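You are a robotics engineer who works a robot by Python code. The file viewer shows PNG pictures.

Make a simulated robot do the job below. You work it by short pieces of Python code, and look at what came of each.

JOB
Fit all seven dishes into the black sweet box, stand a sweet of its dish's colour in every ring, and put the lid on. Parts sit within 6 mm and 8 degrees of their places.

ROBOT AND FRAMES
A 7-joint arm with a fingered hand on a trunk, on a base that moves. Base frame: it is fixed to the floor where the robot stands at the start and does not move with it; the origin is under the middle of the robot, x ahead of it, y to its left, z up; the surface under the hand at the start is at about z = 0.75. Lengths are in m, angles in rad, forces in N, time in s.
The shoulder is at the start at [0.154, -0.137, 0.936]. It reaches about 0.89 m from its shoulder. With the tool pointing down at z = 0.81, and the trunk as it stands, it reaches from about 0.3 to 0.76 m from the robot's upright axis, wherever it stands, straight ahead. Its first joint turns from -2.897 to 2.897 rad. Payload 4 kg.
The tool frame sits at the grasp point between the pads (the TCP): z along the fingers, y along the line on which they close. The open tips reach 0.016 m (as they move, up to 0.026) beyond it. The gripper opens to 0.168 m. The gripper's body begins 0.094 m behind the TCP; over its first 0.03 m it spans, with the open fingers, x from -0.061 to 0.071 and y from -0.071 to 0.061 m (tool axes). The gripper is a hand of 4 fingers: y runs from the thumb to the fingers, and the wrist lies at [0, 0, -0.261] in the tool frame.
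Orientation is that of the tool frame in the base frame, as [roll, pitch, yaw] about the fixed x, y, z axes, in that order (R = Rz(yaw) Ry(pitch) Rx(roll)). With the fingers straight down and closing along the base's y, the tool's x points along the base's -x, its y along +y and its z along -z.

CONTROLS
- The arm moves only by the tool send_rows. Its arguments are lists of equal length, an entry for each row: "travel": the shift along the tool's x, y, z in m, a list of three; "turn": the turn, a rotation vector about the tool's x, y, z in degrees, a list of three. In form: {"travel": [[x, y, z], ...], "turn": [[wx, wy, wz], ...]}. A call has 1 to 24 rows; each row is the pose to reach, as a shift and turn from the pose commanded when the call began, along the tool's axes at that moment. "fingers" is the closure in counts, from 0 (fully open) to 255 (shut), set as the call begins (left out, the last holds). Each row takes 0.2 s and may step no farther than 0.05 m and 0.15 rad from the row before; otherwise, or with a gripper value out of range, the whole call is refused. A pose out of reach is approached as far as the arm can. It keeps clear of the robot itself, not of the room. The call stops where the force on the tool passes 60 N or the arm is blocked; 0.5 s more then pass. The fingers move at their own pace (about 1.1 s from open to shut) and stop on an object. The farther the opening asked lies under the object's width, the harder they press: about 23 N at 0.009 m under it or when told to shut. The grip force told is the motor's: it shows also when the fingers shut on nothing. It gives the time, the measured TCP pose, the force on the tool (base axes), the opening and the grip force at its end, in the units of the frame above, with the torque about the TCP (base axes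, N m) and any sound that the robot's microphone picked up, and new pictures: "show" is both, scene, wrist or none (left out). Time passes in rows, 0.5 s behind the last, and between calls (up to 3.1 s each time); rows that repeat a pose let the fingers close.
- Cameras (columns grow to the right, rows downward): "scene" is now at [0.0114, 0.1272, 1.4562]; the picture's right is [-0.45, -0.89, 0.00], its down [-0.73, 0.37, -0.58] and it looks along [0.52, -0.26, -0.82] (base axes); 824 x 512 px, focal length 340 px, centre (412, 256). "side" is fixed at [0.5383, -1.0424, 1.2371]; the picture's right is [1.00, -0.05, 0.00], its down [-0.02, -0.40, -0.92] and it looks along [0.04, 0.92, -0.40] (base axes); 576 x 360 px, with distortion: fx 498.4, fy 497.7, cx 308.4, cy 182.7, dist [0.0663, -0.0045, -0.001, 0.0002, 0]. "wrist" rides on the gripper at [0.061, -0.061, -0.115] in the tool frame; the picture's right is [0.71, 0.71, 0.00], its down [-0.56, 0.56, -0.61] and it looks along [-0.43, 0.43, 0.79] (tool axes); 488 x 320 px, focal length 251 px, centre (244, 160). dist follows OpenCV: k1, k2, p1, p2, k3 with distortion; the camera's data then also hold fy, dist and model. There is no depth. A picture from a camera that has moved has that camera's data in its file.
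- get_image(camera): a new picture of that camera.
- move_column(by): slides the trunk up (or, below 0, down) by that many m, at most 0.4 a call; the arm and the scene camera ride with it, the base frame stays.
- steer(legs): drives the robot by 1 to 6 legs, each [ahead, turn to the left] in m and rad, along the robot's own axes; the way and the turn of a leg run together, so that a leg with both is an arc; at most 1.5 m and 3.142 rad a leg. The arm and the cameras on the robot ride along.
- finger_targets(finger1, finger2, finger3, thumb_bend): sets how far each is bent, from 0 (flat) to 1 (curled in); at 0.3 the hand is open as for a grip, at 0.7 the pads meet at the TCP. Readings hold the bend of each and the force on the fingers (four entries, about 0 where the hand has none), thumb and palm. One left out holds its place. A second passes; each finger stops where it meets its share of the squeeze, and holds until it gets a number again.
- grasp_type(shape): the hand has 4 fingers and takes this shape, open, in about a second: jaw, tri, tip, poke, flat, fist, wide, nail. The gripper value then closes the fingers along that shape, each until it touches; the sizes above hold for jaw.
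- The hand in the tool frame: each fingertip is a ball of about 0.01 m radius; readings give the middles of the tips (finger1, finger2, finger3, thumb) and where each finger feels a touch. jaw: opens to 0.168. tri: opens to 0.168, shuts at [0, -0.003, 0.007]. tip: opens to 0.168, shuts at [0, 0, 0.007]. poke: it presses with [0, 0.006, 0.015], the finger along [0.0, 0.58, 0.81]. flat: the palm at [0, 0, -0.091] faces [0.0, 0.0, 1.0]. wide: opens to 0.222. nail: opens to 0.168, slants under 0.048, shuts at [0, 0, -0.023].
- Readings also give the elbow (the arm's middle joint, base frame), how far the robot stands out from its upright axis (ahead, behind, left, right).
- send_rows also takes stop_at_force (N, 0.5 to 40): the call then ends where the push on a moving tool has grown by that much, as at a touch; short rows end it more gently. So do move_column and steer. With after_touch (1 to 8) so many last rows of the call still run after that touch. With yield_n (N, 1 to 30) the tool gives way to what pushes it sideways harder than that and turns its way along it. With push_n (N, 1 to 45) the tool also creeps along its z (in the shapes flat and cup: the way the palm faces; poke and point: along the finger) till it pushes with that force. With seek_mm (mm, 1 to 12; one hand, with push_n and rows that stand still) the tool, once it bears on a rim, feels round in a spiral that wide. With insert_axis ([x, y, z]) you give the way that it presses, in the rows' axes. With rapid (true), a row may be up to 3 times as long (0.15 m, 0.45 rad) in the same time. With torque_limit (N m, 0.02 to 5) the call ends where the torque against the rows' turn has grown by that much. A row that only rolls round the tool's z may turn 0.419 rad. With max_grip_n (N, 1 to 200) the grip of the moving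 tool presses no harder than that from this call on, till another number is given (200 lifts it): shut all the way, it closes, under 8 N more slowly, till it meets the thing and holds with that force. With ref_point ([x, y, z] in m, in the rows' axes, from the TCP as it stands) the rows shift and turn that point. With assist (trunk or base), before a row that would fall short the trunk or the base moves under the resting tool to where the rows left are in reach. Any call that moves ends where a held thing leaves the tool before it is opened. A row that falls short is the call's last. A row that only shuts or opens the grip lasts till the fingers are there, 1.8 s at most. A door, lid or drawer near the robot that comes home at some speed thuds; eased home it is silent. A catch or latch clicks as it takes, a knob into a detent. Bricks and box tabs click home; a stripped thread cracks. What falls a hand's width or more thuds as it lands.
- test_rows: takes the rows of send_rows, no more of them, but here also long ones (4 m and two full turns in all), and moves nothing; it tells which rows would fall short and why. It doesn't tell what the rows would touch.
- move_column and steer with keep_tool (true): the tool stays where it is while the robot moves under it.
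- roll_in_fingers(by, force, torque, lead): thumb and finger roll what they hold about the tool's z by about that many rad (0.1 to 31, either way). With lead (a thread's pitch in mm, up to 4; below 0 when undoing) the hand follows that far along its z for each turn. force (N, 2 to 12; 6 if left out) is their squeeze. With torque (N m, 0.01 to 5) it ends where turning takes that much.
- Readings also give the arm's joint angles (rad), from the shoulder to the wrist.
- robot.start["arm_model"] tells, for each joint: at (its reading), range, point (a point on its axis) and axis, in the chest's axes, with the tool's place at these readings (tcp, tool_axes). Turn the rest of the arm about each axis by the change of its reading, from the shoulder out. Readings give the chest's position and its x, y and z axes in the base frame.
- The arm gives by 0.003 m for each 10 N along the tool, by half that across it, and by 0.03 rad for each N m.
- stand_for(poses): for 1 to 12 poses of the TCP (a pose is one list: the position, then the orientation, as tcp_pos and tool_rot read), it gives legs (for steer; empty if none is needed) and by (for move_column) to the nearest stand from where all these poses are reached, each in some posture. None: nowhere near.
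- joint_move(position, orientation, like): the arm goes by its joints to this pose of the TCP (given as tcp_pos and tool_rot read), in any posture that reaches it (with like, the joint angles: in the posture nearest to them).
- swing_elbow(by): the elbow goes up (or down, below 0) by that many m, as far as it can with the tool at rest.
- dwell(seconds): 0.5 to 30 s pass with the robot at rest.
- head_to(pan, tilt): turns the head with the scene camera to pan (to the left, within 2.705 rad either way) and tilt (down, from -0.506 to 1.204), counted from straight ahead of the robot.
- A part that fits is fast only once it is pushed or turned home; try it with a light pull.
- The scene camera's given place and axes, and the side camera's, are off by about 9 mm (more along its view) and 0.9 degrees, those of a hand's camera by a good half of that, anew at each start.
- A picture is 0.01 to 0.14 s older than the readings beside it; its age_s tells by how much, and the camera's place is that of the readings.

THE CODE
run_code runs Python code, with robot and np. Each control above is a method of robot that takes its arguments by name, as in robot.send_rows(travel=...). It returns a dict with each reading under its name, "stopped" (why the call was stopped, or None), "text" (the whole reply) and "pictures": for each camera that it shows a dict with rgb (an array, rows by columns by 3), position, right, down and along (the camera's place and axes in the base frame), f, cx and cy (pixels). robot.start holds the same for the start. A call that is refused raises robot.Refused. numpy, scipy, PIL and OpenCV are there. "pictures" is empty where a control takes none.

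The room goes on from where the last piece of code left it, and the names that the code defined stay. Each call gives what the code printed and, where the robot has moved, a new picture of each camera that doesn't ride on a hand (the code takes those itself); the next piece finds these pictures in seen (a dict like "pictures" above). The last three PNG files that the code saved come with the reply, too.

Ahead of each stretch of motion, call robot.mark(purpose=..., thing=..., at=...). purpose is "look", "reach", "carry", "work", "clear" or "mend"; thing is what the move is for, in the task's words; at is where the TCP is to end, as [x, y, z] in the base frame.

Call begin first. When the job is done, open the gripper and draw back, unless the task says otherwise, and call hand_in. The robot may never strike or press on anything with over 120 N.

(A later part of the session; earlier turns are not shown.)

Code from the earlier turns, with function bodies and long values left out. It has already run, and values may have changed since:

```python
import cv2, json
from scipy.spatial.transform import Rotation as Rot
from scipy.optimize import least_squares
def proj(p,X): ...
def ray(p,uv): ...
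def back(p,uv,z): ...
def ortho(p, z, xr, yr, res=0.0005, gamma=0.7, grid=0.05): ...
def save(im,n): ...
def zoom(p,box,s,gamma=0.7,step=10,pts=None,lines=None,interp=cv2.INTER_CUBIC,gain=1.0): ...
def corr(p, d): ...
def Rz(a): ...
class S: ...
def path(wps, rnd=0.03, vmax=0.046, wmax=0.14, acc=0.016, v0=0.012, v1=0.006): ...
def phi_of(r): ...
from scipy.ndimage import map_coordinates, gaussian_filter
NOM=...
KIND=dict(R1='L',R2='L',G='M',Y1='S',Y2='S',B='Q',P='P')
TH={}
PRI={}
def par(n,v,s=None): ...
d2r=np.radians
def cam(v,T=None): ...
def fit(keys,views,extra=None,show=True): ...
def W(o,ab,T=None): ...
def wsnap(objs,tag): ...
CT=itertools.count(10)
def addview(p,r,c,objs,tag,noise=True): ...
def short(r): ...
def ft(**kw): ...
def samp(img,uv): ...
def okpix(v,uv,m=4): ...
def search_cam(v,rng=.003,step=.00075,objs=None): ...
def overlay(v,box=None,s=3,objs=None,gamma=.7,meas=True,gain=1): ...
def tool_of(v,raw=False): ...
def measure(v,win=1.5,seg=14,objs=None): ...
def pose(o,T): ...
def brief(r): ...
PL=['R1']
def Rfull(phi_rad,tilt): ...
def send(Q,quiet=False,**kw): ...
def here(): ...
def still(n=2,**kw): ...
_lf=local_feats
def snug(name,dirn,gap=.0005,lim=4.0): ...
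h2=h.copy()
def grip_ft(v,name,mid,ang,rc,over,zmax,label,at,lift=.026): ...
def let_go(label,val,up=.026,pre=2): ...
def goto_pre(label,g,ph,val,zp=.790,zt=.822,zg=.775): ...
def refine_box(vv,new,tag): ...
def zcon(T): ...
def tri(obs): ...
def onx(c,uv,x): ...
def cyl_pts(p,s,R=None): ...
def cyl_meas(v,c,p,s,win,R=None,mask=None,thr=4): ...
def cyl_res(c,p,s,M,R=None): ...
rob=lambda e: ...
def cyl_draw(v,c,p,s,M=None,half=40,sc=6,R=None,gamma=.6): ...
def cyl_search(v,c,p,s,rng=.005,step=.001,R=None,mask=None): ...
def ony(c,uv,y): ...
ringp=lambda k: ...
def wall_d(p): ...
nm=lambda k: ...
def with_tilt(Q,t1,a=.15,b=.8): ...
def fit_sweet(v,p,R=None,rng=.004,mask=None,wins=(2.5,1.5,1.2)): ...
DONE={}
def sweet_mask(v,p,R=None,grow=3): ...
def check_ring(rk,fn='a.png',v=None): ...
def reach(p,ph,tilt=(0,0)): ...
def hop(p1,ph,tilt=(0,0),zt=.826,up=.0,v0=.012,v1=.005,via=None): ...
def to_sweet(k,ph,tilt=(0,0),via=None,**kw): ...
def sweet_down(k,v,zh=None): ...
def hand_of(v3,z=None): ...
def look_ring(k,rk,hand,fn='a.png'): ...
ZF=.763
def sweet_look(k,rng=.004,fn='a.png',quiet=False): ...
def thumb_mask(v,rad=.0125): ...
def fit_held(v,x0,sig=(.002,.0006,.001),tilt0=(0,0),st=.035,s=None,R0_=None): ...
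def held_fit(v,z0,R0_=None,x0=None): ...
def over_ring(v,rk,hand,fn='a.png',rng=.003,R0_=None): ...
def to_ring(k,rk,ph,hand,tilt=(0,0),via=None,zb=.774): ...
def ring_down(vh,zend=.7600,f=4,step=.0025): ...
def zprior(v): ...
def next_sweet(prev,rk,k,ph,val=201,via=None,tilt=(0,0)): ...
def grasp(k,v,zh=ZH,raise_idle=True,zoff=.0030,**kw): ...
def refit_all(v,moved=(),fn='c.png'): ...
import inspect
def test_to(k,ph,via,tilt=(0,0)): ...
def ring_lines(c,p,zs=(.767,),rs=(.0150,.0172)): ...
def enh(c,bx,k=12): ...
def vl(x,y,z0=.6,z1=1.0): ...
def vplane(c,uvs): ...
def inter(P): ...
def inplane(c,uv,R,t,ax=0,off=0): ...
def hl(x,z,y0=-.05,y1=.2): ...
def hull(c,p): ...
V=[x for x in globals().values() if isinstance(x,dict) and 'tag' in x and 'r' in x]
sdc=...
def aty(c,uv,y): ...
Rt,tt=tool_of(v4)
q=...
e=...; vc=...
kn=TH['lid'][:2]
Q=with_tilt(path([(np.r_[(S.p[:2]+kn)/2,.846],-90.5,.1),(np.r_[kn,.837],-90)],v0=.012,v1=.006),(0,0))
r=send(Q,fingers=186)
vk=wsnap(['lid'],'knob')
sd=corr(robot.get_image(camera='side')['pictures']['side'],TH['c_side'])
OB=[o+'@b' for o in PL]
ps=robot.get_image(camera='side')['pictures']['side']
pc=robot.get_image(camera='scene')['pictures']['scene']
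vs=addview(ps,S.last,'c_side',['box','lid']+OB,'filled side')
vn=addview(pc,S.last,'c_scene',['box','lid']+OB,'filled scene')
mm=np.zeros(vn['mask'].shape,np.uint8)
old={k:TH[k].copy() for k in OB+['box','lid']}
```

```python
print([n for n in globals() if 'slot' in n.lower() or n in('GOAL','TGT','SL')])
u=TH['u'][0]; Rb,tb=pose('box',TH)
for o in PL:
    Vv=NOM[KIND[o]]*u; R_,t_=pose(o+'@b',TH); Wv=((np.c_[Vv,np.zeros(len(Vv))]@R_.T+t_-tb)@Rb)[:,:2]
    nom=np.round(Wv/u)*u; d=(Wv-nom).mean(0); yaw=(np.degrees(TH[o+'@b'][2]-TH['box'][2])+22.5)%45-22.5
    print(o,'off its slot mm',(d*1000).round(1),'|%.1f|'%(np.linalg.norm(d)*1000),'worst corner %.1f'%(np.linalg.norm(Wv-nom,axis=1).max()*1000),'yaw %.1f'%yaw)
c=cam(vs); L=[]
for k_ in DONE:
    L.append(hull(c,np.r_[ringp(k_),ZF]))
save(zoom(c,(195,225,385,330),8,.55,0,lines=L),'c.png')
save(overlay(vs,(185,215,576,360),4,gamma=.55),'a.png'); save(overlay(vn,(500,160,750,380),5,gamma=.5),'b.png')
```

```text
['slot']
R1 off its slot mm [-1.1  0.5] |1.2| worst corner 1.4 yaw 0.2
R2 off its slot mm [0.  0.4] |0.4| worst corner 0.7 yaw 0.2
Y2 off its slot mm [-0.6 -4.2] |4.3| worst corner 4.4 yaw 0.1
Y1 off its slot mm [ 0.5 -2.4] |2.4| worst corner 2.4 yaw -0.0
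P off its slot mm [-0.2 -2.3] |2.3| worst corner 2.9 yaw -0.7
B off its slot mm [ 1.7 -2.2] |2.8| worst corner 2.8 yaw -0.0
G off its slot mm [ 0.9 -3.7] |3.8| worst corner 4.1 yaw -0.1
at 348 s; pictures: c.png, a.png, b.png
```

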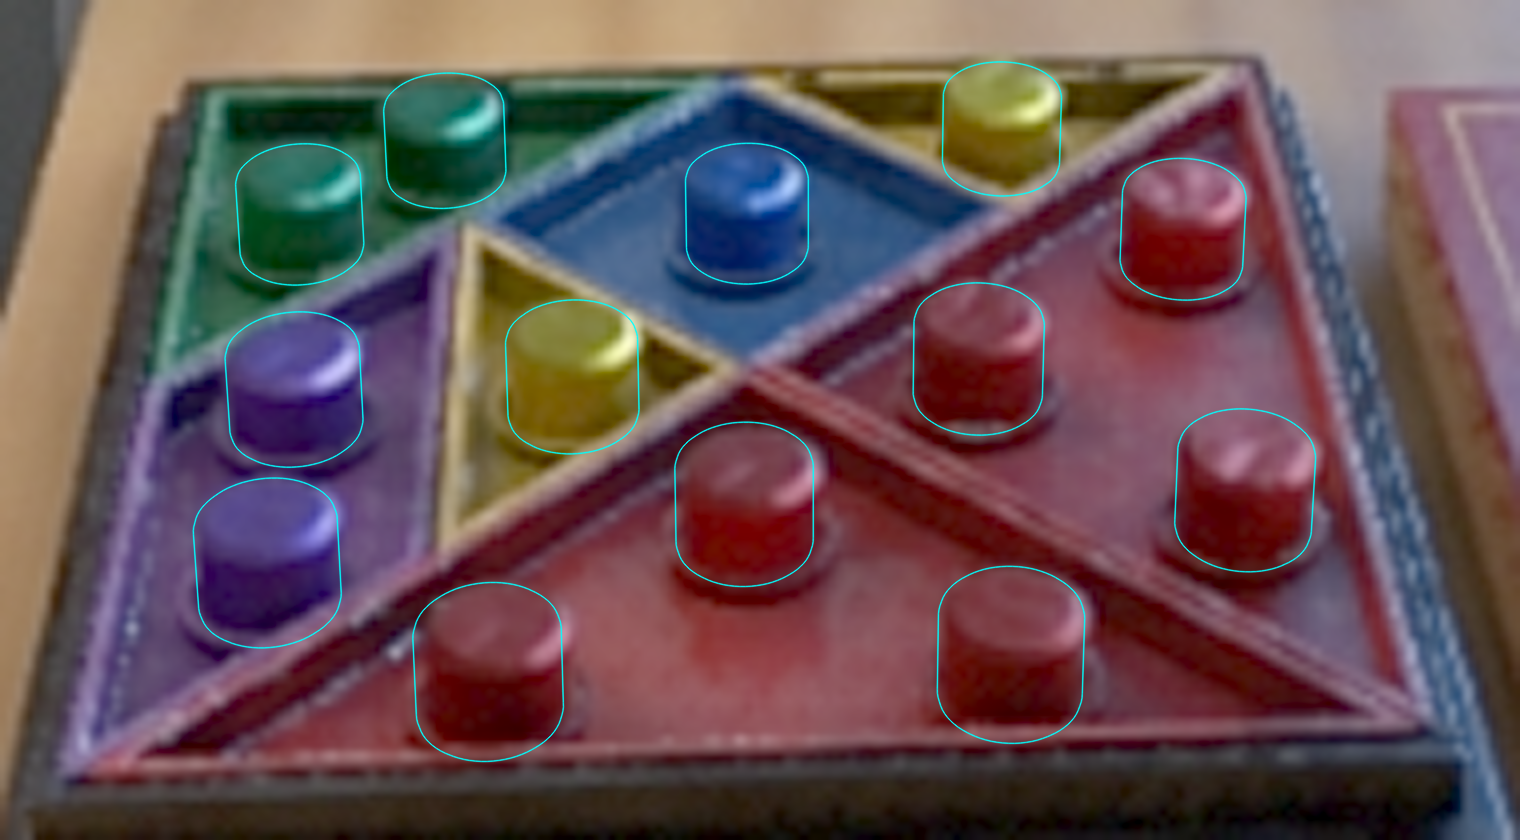

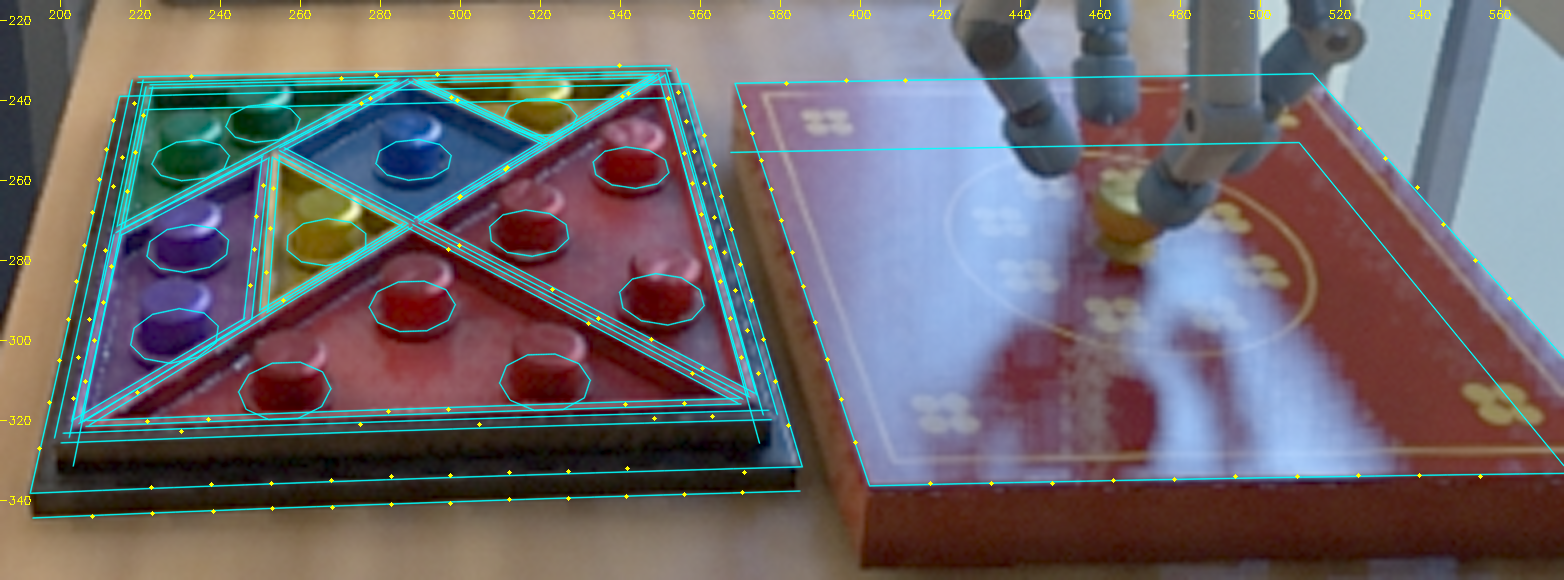

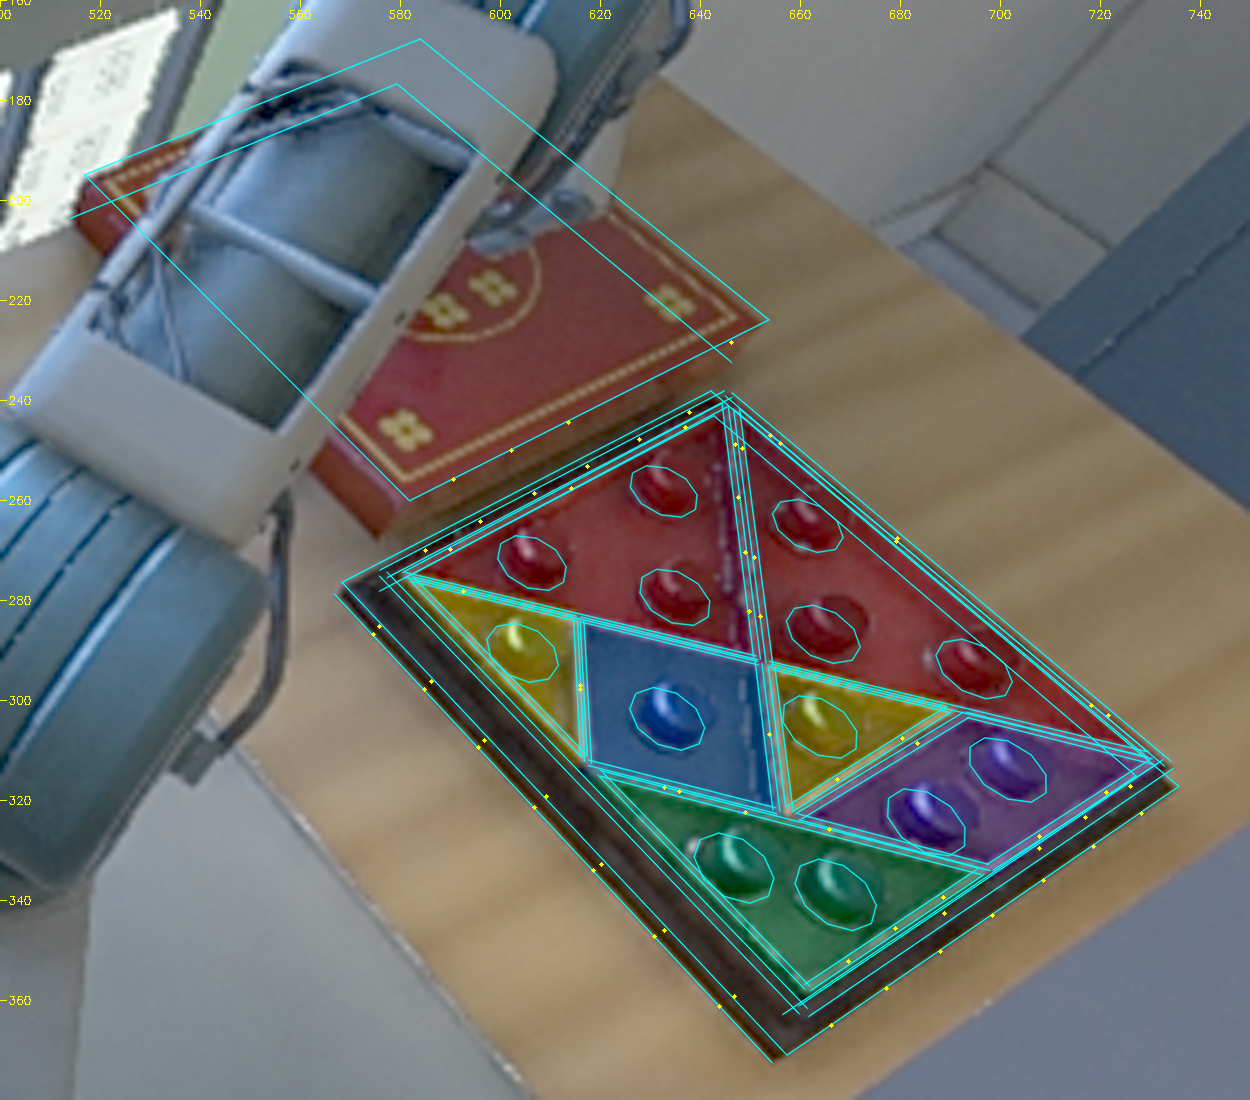

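```python
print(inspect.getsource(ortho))
tags={v_['tag']:v_ for v_ in V}; print(list(tags)[-16:])
ims=[]
for tg in ('Gb check','Ba check','R2b check'):
    v_=tags[tg]; c=cam(v_)
    X,Y=np.meshgrid(np.arange(.40,.68,.0002),np.arange(-.205,-.262,-.0002)); P_=np.c_[X.ravel(),Y.ravel(),np.full(X.size,.7735)]
    uv=proj(c,P_).reshape(*X.shape,2).astype(np.float32)-.5
    im=cv2.remap(c['rgb'],uv[...,0],uv[...,1],cv2.INTER_CUBIC); im=((im/255.)**.5*255).astype(np.uint8).copy()
    for y in np.arange(-.21,-.26,-.005): cv2.line(im,(0,int((-.205-y)/.0002)),(12,int((-.205-y)/.0002)),(255,255,0),1); cv2.putText(im,'%d'%round(y*1000),(14,int((-.205-y)/.0002)+4),0,.35,(255,255,0),1)
    for hw,col in ((TH['bo'][0]/2,(0,255,255)),(TH['bo'][0]/2-TH['bt'][0],(0,255,255))):
        for xx in np.arange(-.12,.13,.02):
            w_=W('box',[xx,hw]); cv2.circle(im,(int((w_[0]-.40)/.0002),int((-.205-w_[1])/.0002)),1,col,-1)
    ims.append(im)
save(np.vstack(ims),'a.png')
```

```text
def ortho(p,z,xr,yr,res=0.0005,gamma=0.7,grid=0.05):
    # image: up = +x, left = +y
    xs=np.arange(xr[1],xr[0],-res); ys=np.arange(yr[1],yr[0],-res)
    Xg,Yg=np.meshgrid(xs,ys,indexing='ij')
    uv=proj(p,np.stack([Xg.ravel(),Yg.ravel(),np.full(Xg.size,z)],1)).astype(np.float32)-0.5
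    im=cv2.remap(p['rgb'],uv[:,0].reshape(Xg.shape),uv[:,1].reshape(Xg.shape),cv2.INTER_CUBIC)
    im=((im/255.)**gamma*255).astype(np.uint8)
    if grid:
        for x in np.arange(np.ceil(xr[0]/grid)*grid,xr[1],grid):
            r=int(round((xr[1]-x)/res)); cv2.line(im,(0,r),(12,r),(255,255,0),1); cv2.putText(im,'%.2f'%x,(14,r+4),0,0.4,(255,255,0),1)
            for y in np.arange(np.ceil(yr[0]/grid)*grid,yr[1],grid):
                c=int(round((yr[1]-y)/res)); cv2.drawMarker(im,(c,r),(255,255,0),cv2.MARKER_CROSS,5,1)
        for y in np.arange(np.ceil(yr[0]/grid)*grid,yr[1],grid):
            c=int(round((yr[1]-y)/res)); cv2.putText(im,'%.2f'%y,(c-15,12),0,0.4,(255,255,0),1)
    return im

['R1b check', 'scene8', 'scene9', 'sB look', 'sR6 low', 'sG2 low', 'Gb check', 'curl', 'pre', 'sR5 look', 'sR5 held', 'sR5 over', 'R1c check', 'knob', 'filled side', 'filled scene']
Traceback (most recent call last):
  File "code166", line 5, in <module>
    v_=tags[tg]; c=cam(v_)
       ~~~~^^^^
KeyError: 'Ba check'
at 348 s; pictures: none, as the robot has not moved
```

```python
ims=[]
def strip(c,z=.7730):
    X,Y=np.meshgrid(np.arange(.40,.68,.0002),np.arange(-.205,-.262,-.0002)); P_=np.c_[X.ravel(),Y.ravel(),np.full(X.size,z)]
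    uv=proj(c,P_).reshape(*X.shape,2).astype(np.float32)-.5
    im=cv2.remap(c['rgb'],uv[...,0],uv[...,1],cv2.INTER_CUBIC); im=((im/255.)**.5*255).astype(np.uint8).copy()
    for y in np.arange(-.21,-.26,-.005): cv2.line(im,(0,int((-.205-y)/.0002)),(12,int((-.205-y)/.0002)),(255,255,0),1); cv2.putText(im,'%d'%round(y*1000),(14,int((-.205-y)/.0002)+4),0,.35,(255,255,0),1)
    for hw in (TH['bo'][0]/2,TH['bo'][0]/2-TH['bt'][0]):
        for xx in np.arange(-.12,.13,.02):
            w_=W('box',[xx,hw]); cv2.circle(im,(int((w_[0]-.40)/.0002),int((-.205-w_[1])/.0002)),1,(0,255,255),-1)
    return im
for v_ in (tags['Gb check'],vn,vs): ims.append(strip(cam(v_)))
save(np.vstack(ims),'a.png')
save(zoom(cam(tags['Gb check']),(120,0,360,230),5,.45,20),'b.png')
```

```text
at 348 s; pictures: a.png, b.png
```

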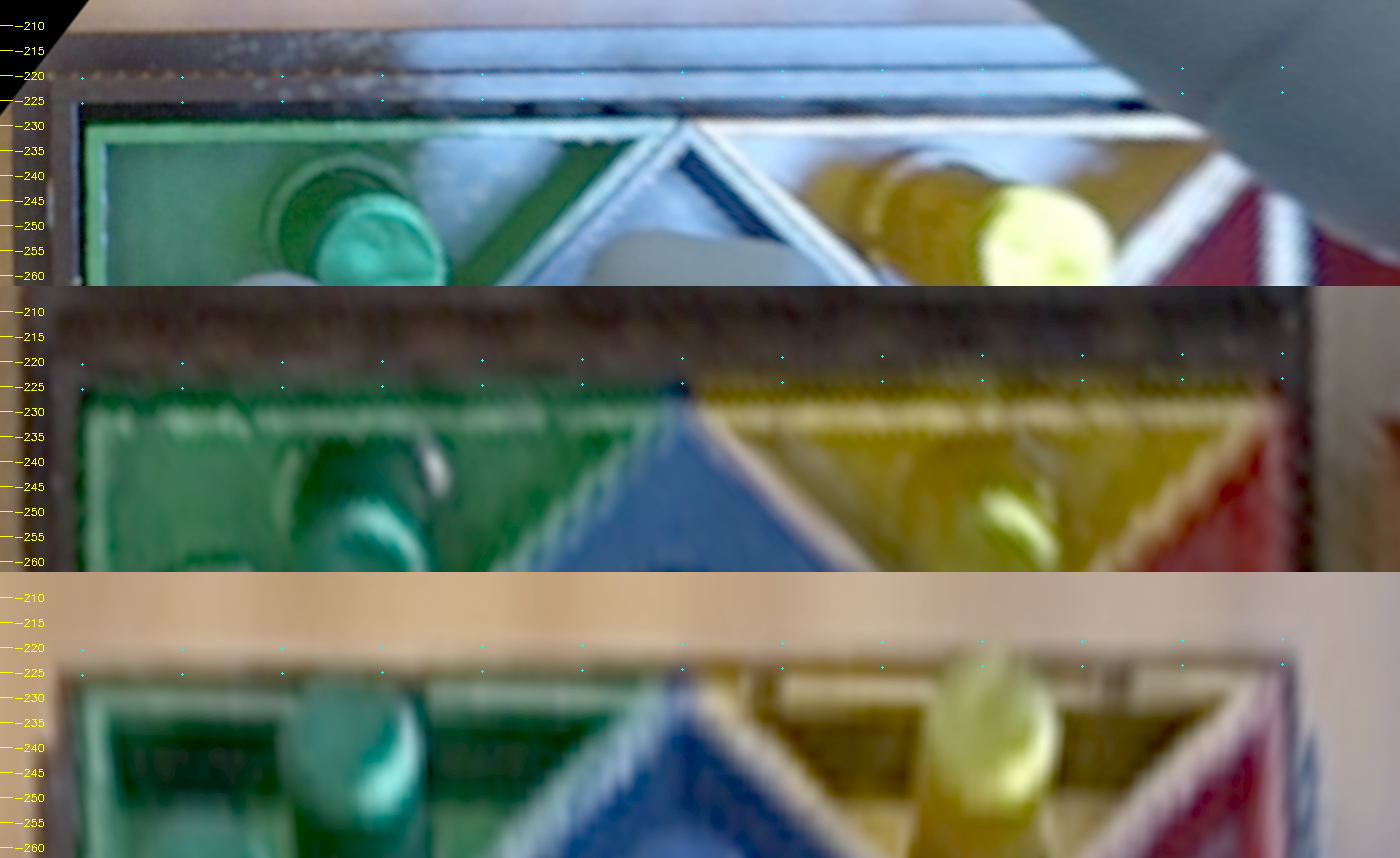

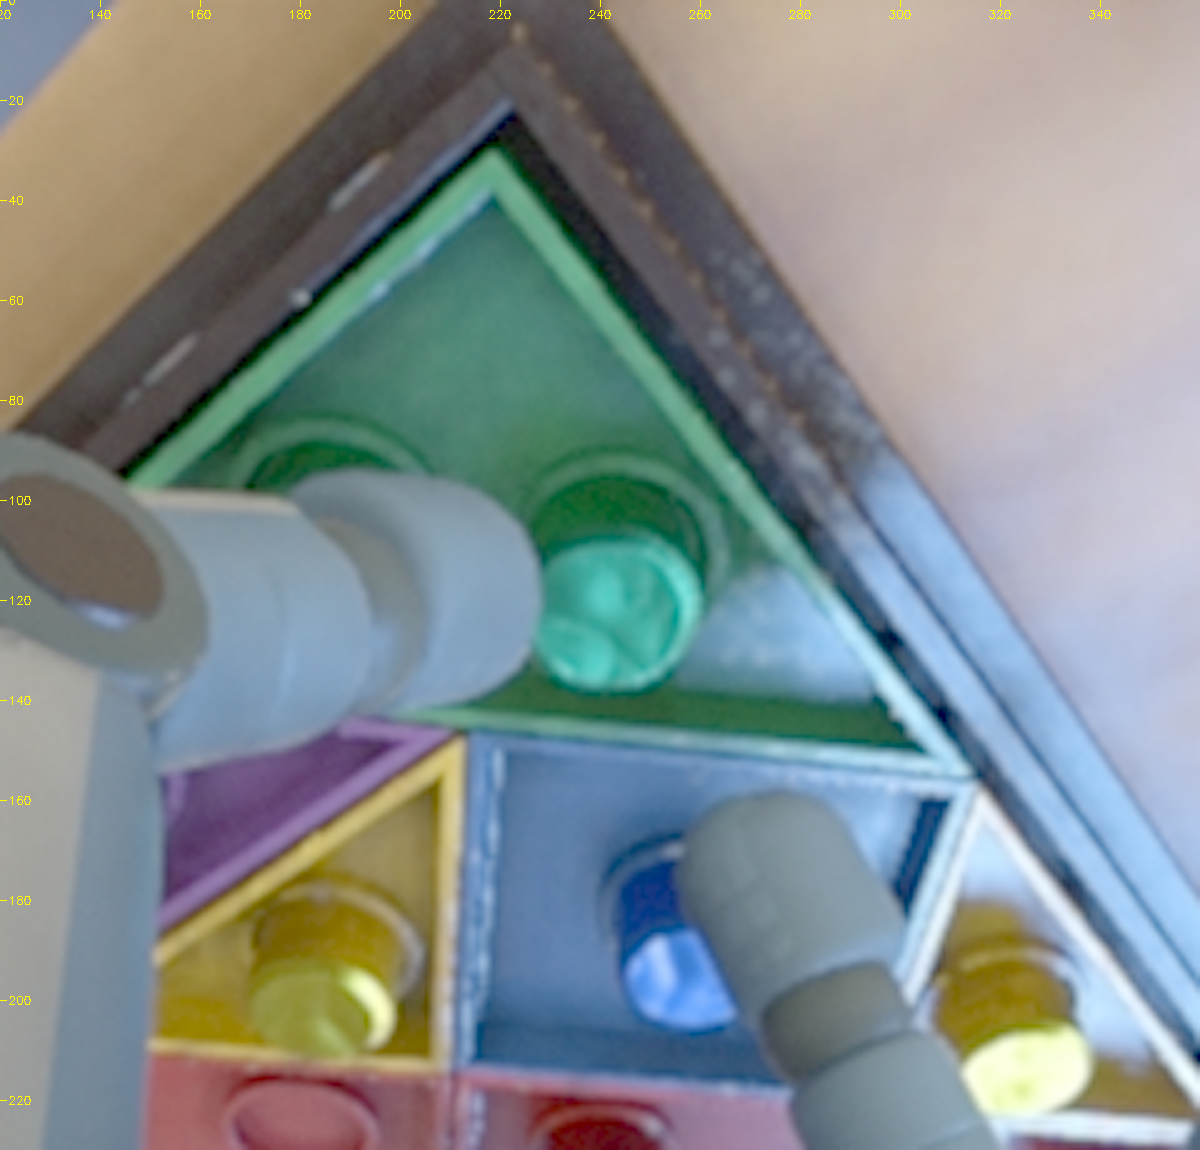

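```python
def gold(c):
    a=c['rgb'].astype(float); return gaussian_filter(a[...,1]-a[...,2]*.75-a[...,0]*.15,.5)
def lid_pts(v,q,ro,rs,win=.004):
    # q: x,y,yaw,z,tx,ty ; ridge points of the gold ring and the gold border
    c=cam(v); G=gold(c); R=Rot.from_rotvec([q[4],q[5],0]).as_matrix()@Rz(q[2]); t=np.r_[q[:2],q[3]]; out=[]
    cand=[(0,np.array([np.cos(a),np.sin(a)]),0.) for a in np.arange(0,2*np.pi,2*np.pi/60)]
    cand+=[(1,np.array(n,float),s) for n in ((1,0),(0,1),(-1,0),(0,-1)) for s in np.arange(-.108,.109,.006)]
    of=np.arange(-win,win+1e-9,.0001)
    for ty,n,s in cand:
        tn=np.array([-n[1],n[0]]); r0=(ro if ty==0 else rs)
        L=(r0+of)[:,None,None]*n+(s+np.array([-.002,0,.002]))[None,:,None]*tn
        X=np.c_[L.reshape(-1,2),np.zeros(L.shape[0]*3)]@R.T+t
        if ((X-c['position'])@c['along']).min()<.03: continue
        uv=proj(c,X)
        if not okpix(v,uv).all(): continue
        pr=samp(G[...,None],uv.reshape(len(of),3,2))[...,0].mean(1); b=np.linspace(pr[:3].mean(),pr[-3:].mean(),len(of)); pr=pr-b
        if pr.max()<8 or abs(b[0]-b[-1])>.6*pr.max(): continue
        w=np.clip(pr-.35*pr.max(),0,None); x=(w*of).sum()/w.sum()
        X=np.r_[(r0+x)*n+s*tn,0]@R.T+t; out.append((ty,n,proj(c,X[None])[0]))
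    return out
def lid_fit(v,q,ro,rs,free=(0,1,2,3),size=False):
    c=cam(v); q=np.array(q,float); o=np.array(c['position'])
    for win in (.006,.0045,.004):
        P_=lid_pts(v,q,ro,rs,win); d=ray(c,np.array([p[2] for p in P_])); ty=np.array([p[0] for p in P_]); n=np.array([p[1] for p in P_])
        def f(x):
            q_=q.copy(); q_[list(free)]=x[:len(free)]; a,b=(x[-2:] if size else (ro,rs))
            R=Rot.from_rotvec([q_[4],q_[5],0]).as_matrix()@Rz(q_[2]); t=np.r_[q_[:2],q_[3]]
            s=((t-o)@R[:,2])/(d@R[:,2]); L=((o+d*s[:,None]-t)@R)[:,:2]
            return rob(np.where(ty==0,np.linalg.norm(L,axis=1)-a,(L*n).sum(1)-b)/(s*.0012))
        s_=least_squares(f,np.r_[q[list(free)],[ro,rs] if size else []],x_scale=.001); q[list(free)]=s_.x[:len(free)]
        if size: ro,rs=s_.x[-2:]
    return q,ro,rs,P_,np.sqrt(np.mean(s_.fun**2))
zl=TH['fz'][0]-TH['fh'][0]+TH['lH'][0]; q0=np.r_[TH['lid'],zl,0,0]
c=cam(vk); im=ortho(c,zl,(.67,.96),(-.53,-.24),.0004,.7,.05); save(im,'a.png')
for uv in ((244,11),(243,182),(152,85),(337,90)): print((back(c,np.array([uv],float),zl)[0][:2]-q0[:2]).round(4))
for uv in ((243,247),(16,114),(471,116)): print((back(c,np.array([uv],float),zl)[0][:2]-q0[:2]).round(4))
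print(tool_of(vk)[1],zl)
```

```text
[-0.0479  0.0478]
[ 0.0475 -0.0486]
[-0.0614 -0.0288]
[0.032  0.0601]
[ 0.1201 -0.1214]
[-0.1211 -0.1205]
[0.1202 0.12  ]
[ 0.8142 -0.3849  0.8391] 0.7835125412822511
at 348 s; pictures: a.png
```

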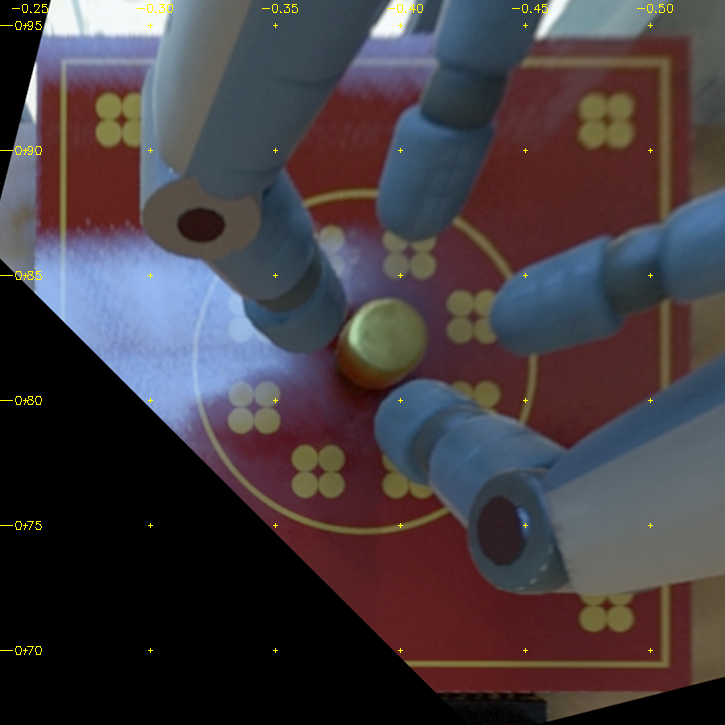

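```python
q,ro,rs,P_,e=lid_fit(vk,q0,.068,.1207,free=(0,1,2),size=True); Rt,tt=tool_of(vk)
print(q.round(4),'ro,rs',ro.round(4),rs.round(4),len(P_),e.round(2),'lid - tool mm',((q[:2]-tt[:2])*1000).round(1),'yaw deg',np.degrees(q[2]).round(2),'tool phi',phi_of(vk['r']))
q2,_,_,_,e2=lid_fit(vk,q,ro,rs,free=(0,1,2,3,4,5)); print('free',q2.round(4),e2.round(2))
RO,RS=ro,rs
c=cam(vk)
for z0,hh,rr in ((.794,.013,.0135),):
    KN=np.array([rr,hh,.0015]); pk=np.r_[q[:2],z0]
    h_=cv2.convexHull(proj(c,cyl_pts(pk,KN)).astype(np.float32))[:,0]
    h2=cv2.convexHull(proj(cam(vs),cyl_pts(pk,KN)).astype(np.float32))[:,0]
save(np.hstack([zoom(c,(210,92,280,162),10,.6,0,lines=[np.r_[h_,h_[:1]]]),zoom(sd,(450,250,485,285),20,.7,0,lines=[np.r_[h2,h2[:1]]])]),'a.png')
save(zoom(c,(0,0,488,320),2,.6,0,pts=[p[2] for p in P_]),'b.png')
```

```text
Traceback (most recent call last):
  File "code169", line 1, in <module>
    q,ro,rs,P_,e=lid_fit(vk,q0,.068,.1207,free=(0,1,2),size=True); Rt,tt=tool_of(vk)
                 ~~~~~~~^^^^^^^^^^^^^^^^^^^^^^^^^^^^^^^^^^^^^^^^^
  File "code168", line 24, in lid_fit
    P_=lid_pts(v,q,ro,rs,win); d=ray(c,np.array([p[2] for p in P_])); ty=np.array([p[0] for p in P_]); n=np.array([p[1] for p in P_])
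  File "code168", line 16, in lid_pts
    pr=samp(G[...,None],uv.reshape(len(of),3,2))[...,0].mean(1); b=np.linspace(pr[:3].mean(),pr[-3:].mean(),len(of)); pr=pr-b
       ~~~~^^^^^^^^^^^^^^^^^^^^^^^^^^^^^^^^^^^^^
  File "code24", line 39, in samp
    def samp(img,uv): return np.stack([map_coordinates(img[...,ch],[uv[...,1]-.5,uv[...,0]-.5],order=1,mode='nearest') for ch in range(3)],-1)
                                                       ~~~^^^^^^^^
IndexError: index 1 is out of bounds for axis 2 with size 1
at 348 s; pictures: none, as the robot has not moved
```

```python
exec(inspect.getsource(lid_pts).replace("samp(G[...,None],uv.reshape(len(of),3,2))[...,0].mean(1)","map_coordinates(G,[uv[:,1]-.5,uv[:,0]-.5],order=1,mode='nearest').reshape(len(of),3).mean(1)"))
q,ro,rs,P_,e=lid_fit(vk,q0,.068,.1207,free=(0,1,2),size=True); Rt,tt=tool_of(vk)
print(q.round(4),'ro,rs',round(ro,4),round(rs,4),len(P_),round(e,2),'lid - tool mm',((q[:2]-tt[:2])*1000).round(1),'yaw deg',np.degrees(q[2]).round(2),'tool phi',phi_of(vk['r']))
q2,_,_,_,e2=lid_fit(vk,q,ro,rs,free=(0,1,2,3,4,5)); print('free',q2.round(4),round(e2,2))
RO,RS=ro,rs
c=cam(vk); KN=np.array([.0135,.013,.0015]); pk=np.r_[q[:2],.794]
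h_=cv2.convexHull(proj(c,cyl_pts(pk,KN)).astype(np.float32))[:,0]
sd0=corr(sdc,TH['c_side']); h2=cv2.convexHull(proj(sd0,cyl_pts(np.r_[TH['lid'][:2],.794],KN)).astype(np.float32))[:,0]
save(np.hstack([zoom(c,(210,92,280,162),10,.6,0,lines=[np.r_[h_,h_[:1]]]),zoom(sd0,(450,250,485,285),20,.7,0,lines=[np.r_[h2,h2[:1]]])]),'a.png')
save(zoom(c,(0,0,488,320),2,.6,0,pts=[p[2] for p in P_]),'b.png')
```

```text
[ 0.8152 -0.3854 -0.0018  0.7835  0.      0.    ] ro,rs 0.0676 0.1204 76 0.41 lid - tool mm [ 1.  -0.5] yaw deg -0.11 tool phi -90.27480928251309
free [ 0.8153 -0.3853 -0.0025  0.7836 -0.0014  0.0027] 0.11
at 348 s; pictures: a.png, b.png
```

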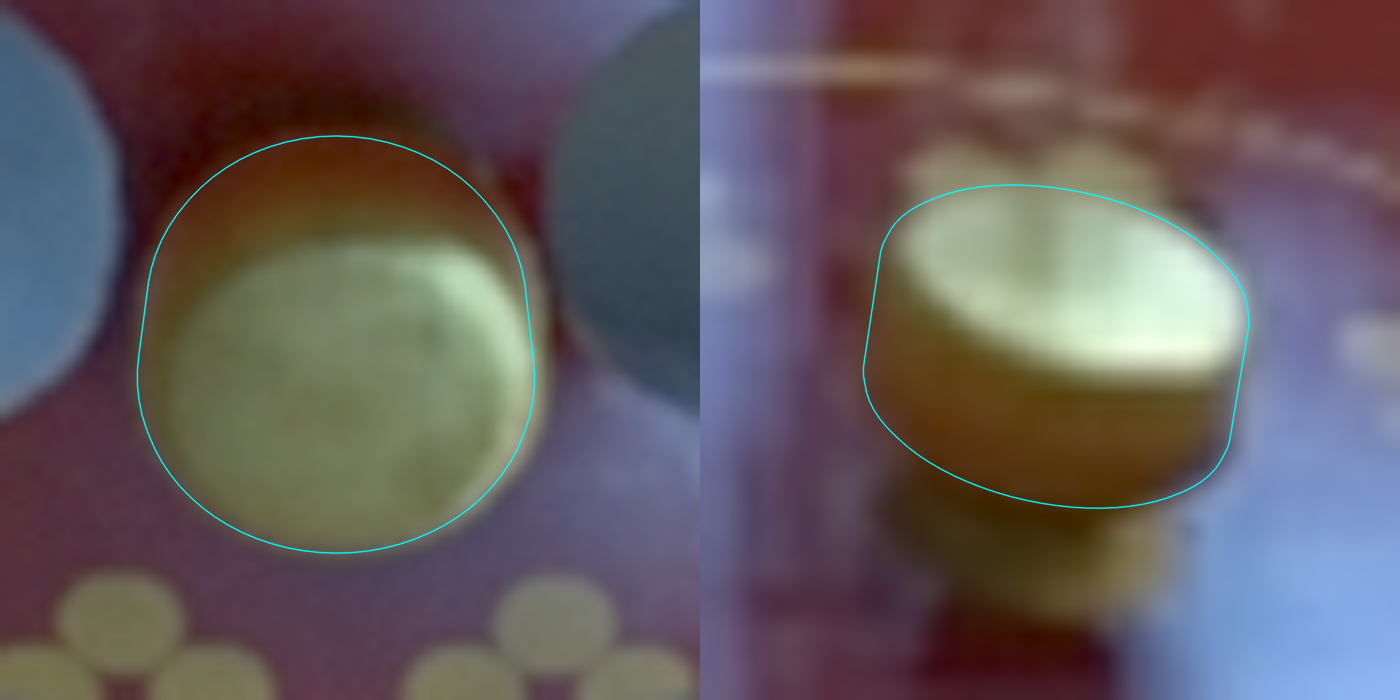

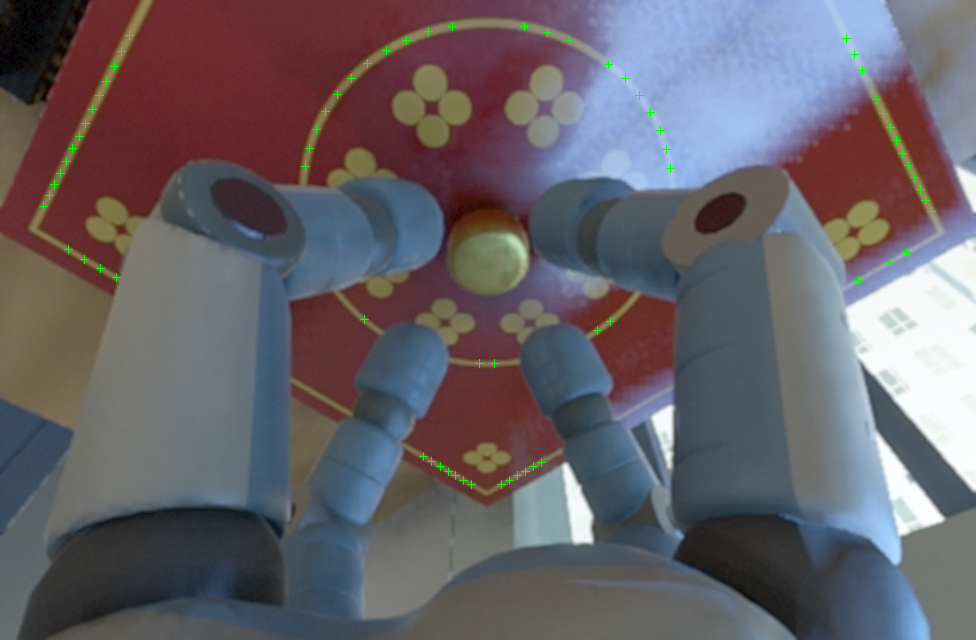

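```python
q_tool0=(Rt.T@(np.r_[q2[:2],q2[3]]-tt))
robot.mark(purpose='reach',thing='lid',at=[.8162,-.3858,.8055])
h=here(); e=h.copy(); e[:3]=[.8162,-.3858,.8055]
Q=[h+(e-h)*np.r_[a,a,b,1,1,1] for a,b in ((.6,.2),(1,.55),(1,.85),(1,1))]
r=send(Q); short(r)
def lid_in_hand(tag,q):
    v=wsnap([],tag); Rt,tt=tool_of(v); q,_,_,P_,e=lid_fit(v,q,RO,RS,free=(0,1,2,3,4,5))
    R=Rot.from_rotvec([q[4],q[5],0]).as_matrix()@Rz(q[2]); Rl=Rt.T@R; tl=Rt.T@(np.r_[q[:2],q[3]]-tt)
    rv=Rot.from_matrix(Rl@(Rfull(d2r(-90),np.zeros(2)).T).T).as_rotvec()
    print(tag,'lid',q.round(4),'in tool mm',(tl*1000).round(1),'turn in tool deg',np.degrees(rv).round(2),'n',len(P_),'rms %.2f'%e)
    v['q']=q; v['tl']=tl; v['Rl']=Rl; return v
vl0=lid_in_hand('before grip',q2)
if max(r['finger forces'])<1.5 and np.abs(vl0['tl'][:2]).max()<.0025:
    r=still(2,fingers=224,max_grip_n=200); short(r); print(r['gripper_force'])
    vl1=lid_in_hand('gripped',vl0['q']); save(zoom(vl1['p'],(0,0,488,320),2,.6,0),'a.png')
save(zoom(robot.get_image(camera='side')['pictures']['side'],(410,205,540,305),8,.6),'c.png')
```

```text
t 349.0 stop  tcp [0.8174, -0.3843, 0.805] err mm [ 1.2  1.5 -0.5] phi -90.22/-90.00 F [0.4, -0.4, 0.0] w 0.0464 ff [0.0, 0.1, 0.1, 0.1]
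  tips [[0.0315, 0.0004, 0.0073], [-0.0004, 0.0321, 0.0074], [-0.0314, -0.0002, 0.006], [-0.0001, -0.0323, 0.0063]] bend [0.59, 0.59, 0.59, 0.59] touch None M [-0.01, 0.03, 0.0] meanF None
before grip lid [ 0.8155 -0.3848 -0.0012  0.7838 -0.0006  0.0049] in tool mm [-0.6 -0.5 23.3] turn in tool deg [ 0.41 -0.19 -0.25] n 57 rms 0.15
t 350.9 stop  tcp [0.8164, -0.3865, 0.8053] err mm [ 0.2 -0.7 -0.2] phi -90.22/-90.00 F [-0.1, -0.4, -0.4] w 0.0281 ff [11.1, 10.4, 10.3, 9.6]
  tips [[0.0214, 0.0005, 0.0062], [-0.0007, 0.0212, 0.0053], [-0.0206, -0.0008, 0.0049], [0.0002, -0.0202, 0.0047]] bend [0.65, 0.65, 0.65, 0.63] touch [[0.0134, -0.0003, 0.0059], [0.0006, 0.0137, 0.0065], [-0.0139, -0.0009, 0.0055], [-0.0004, -0.0138, 0.0058]] M [-0.01, 0.0, -0.01] meanF [0.08, 0.13, 0.21]
13.9
gripped lid [ 0.8159 -0.3853  0.0013  0.7841 -0.0009  0.0097] in tool mm [-0.3 -0.4 22.3] turn in tool deg [ 0.73 -0.18 -0.39] n 54 rms 0.17
at 351 s; pictures: scene, side, a.png, c.png
```

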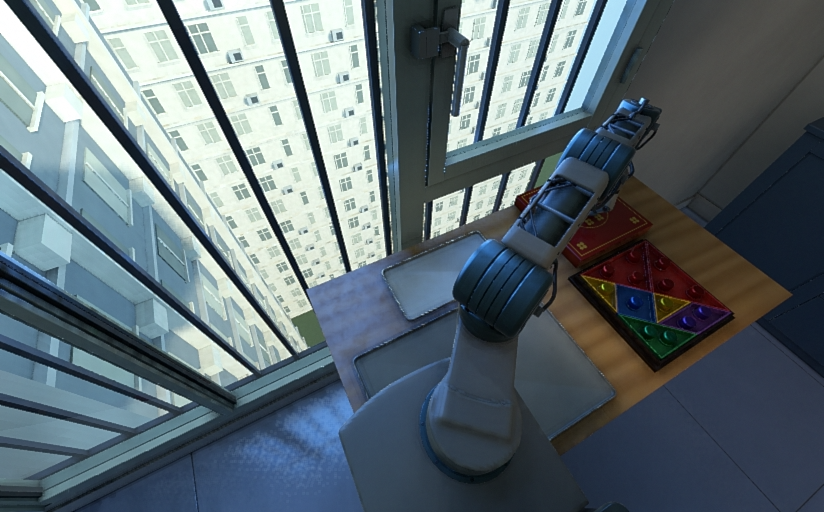

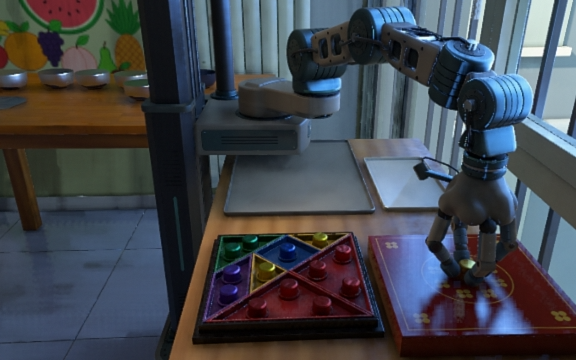

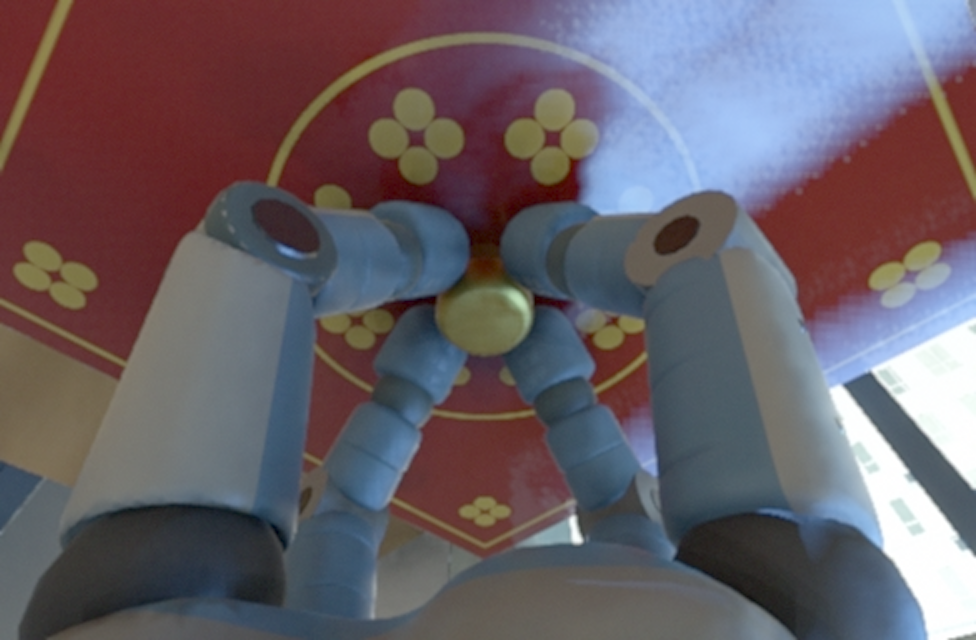

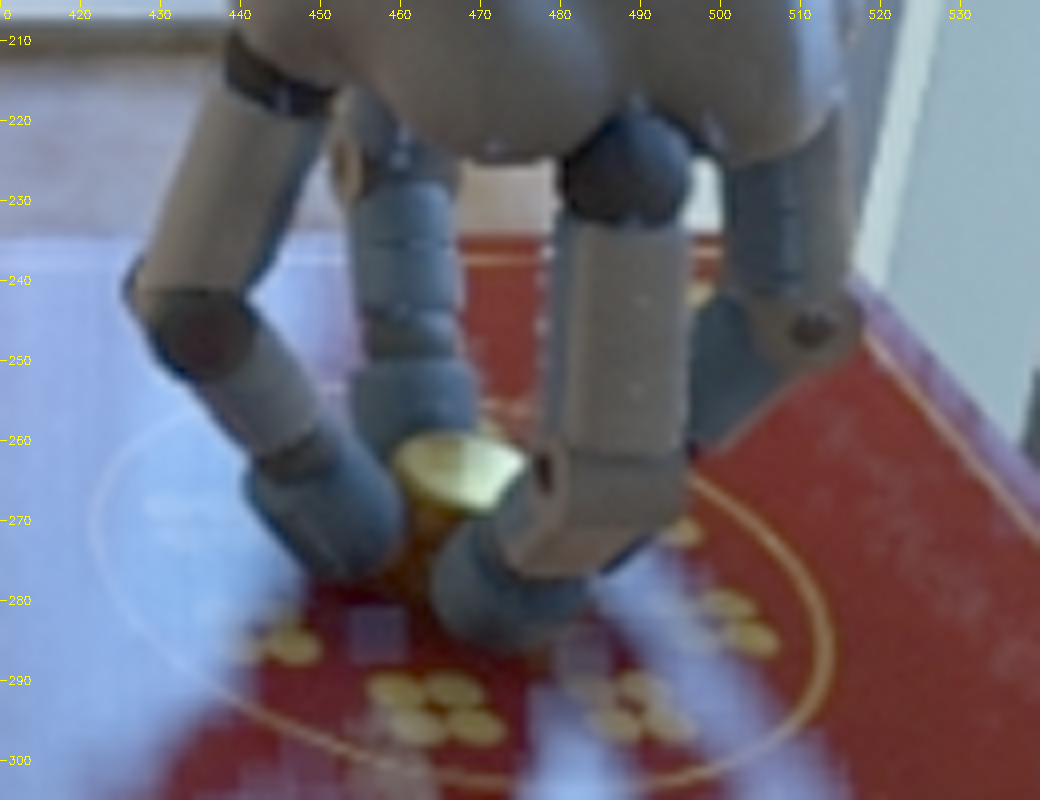

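```python
tgt=np.array([.5379,-.3461]); robot.mark(purpose='carry',thing='lid',at=[tgt[0],tgt[1],.816])
p0=S.p.copy()
P=path([(p0+[0,0,.058],-90,.016),(np.r_[tgt,p0[2]+.058],-90,.014),(np.r_[tgt,p0[2]+.034],-90)],vmax=.034,acc=.007,v0=.005,v1=.004)
print(len(P)); print(np.c_[P[:,:2],P[:,2]-p0[2]].round(3).tolist())
r=send(with_tilt(P,(0,0))); short(r)
qh=vl1['q'].copy(); qh[:2]+=S.p[:2]-p0[:2]; qh[3]+=S.p[2]-p0[2]
vl2=lid_in_hand('hover',qh); save(zoom(vl2['p'],(0,0,488,320),2,.6,0),'a.png')
ps2=robot.get_image(camera='side')['pictures']['side']; pc2=robot.get_image(camera='scene')['pictures']['scene']
save(zoom(ps2,(180,200,400,355),7,.5),'b.png'); save(zoom(pc2,(550,215,760,385),6,.5),'c.png')
```

```text
15
[[0.816, -0.386, 0.005], [0.816, -0.386, 0.017], [0.816, -0.386, 0.036], [0.807, -0.384, 0.057], [0.774, -0.38, 0.058], [0.741, -0.375, 0.058], [0.708, -0.37, 0.058], [0.674, -0.366, 0.058], [0.641, -0.361, 0.058], [0.607, -0.356, 0.058], [0.576, -0.352, 0.058], [0.551, -0.348, 0.058], [0.538, -0.346, 0.049], [0.538, -0.346, 0.038], [0.538, -0.346, 0.034]]
t 354.3 stop  tcp [0.5375, -0.3451, 0.8401] err mm [-0.4  1.   0.6] phi -90.10/-90.00 F [0.1, 0.1, -4.0] w 0.0285 ff [16.1, 16.2, 16.2, 15.0]
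  tips [[0.0205, 0.0003, 0.0061], [-0.0006, 0.0198, 0.0055], [-0.0198, -0.0009, 0.0054], [0.0002, -0.0202, 0.0047]] bend [0.65, 0.65, 0.65, 0.63] touch [[0.0137, -0.001, 0.0059], [0.0004, 0.0135, 0.0056], [-0.0143, 0.0001, 0.0057], [-0.0002, -0.0137, 0.0049]] M [0.02, 0.02, -0.03] meanF None
hover lid [ 0.5356 -0.345   0.0043  0.8201  0.0039  0.0203] in tool mm [-0.3 -0.4 22.2] turn in tool deg [ 1.06 -0.   -0.5 ] n 56 rms 0.15
at 354 s; pictures: scene, side, a.png, b.png, c.png
```

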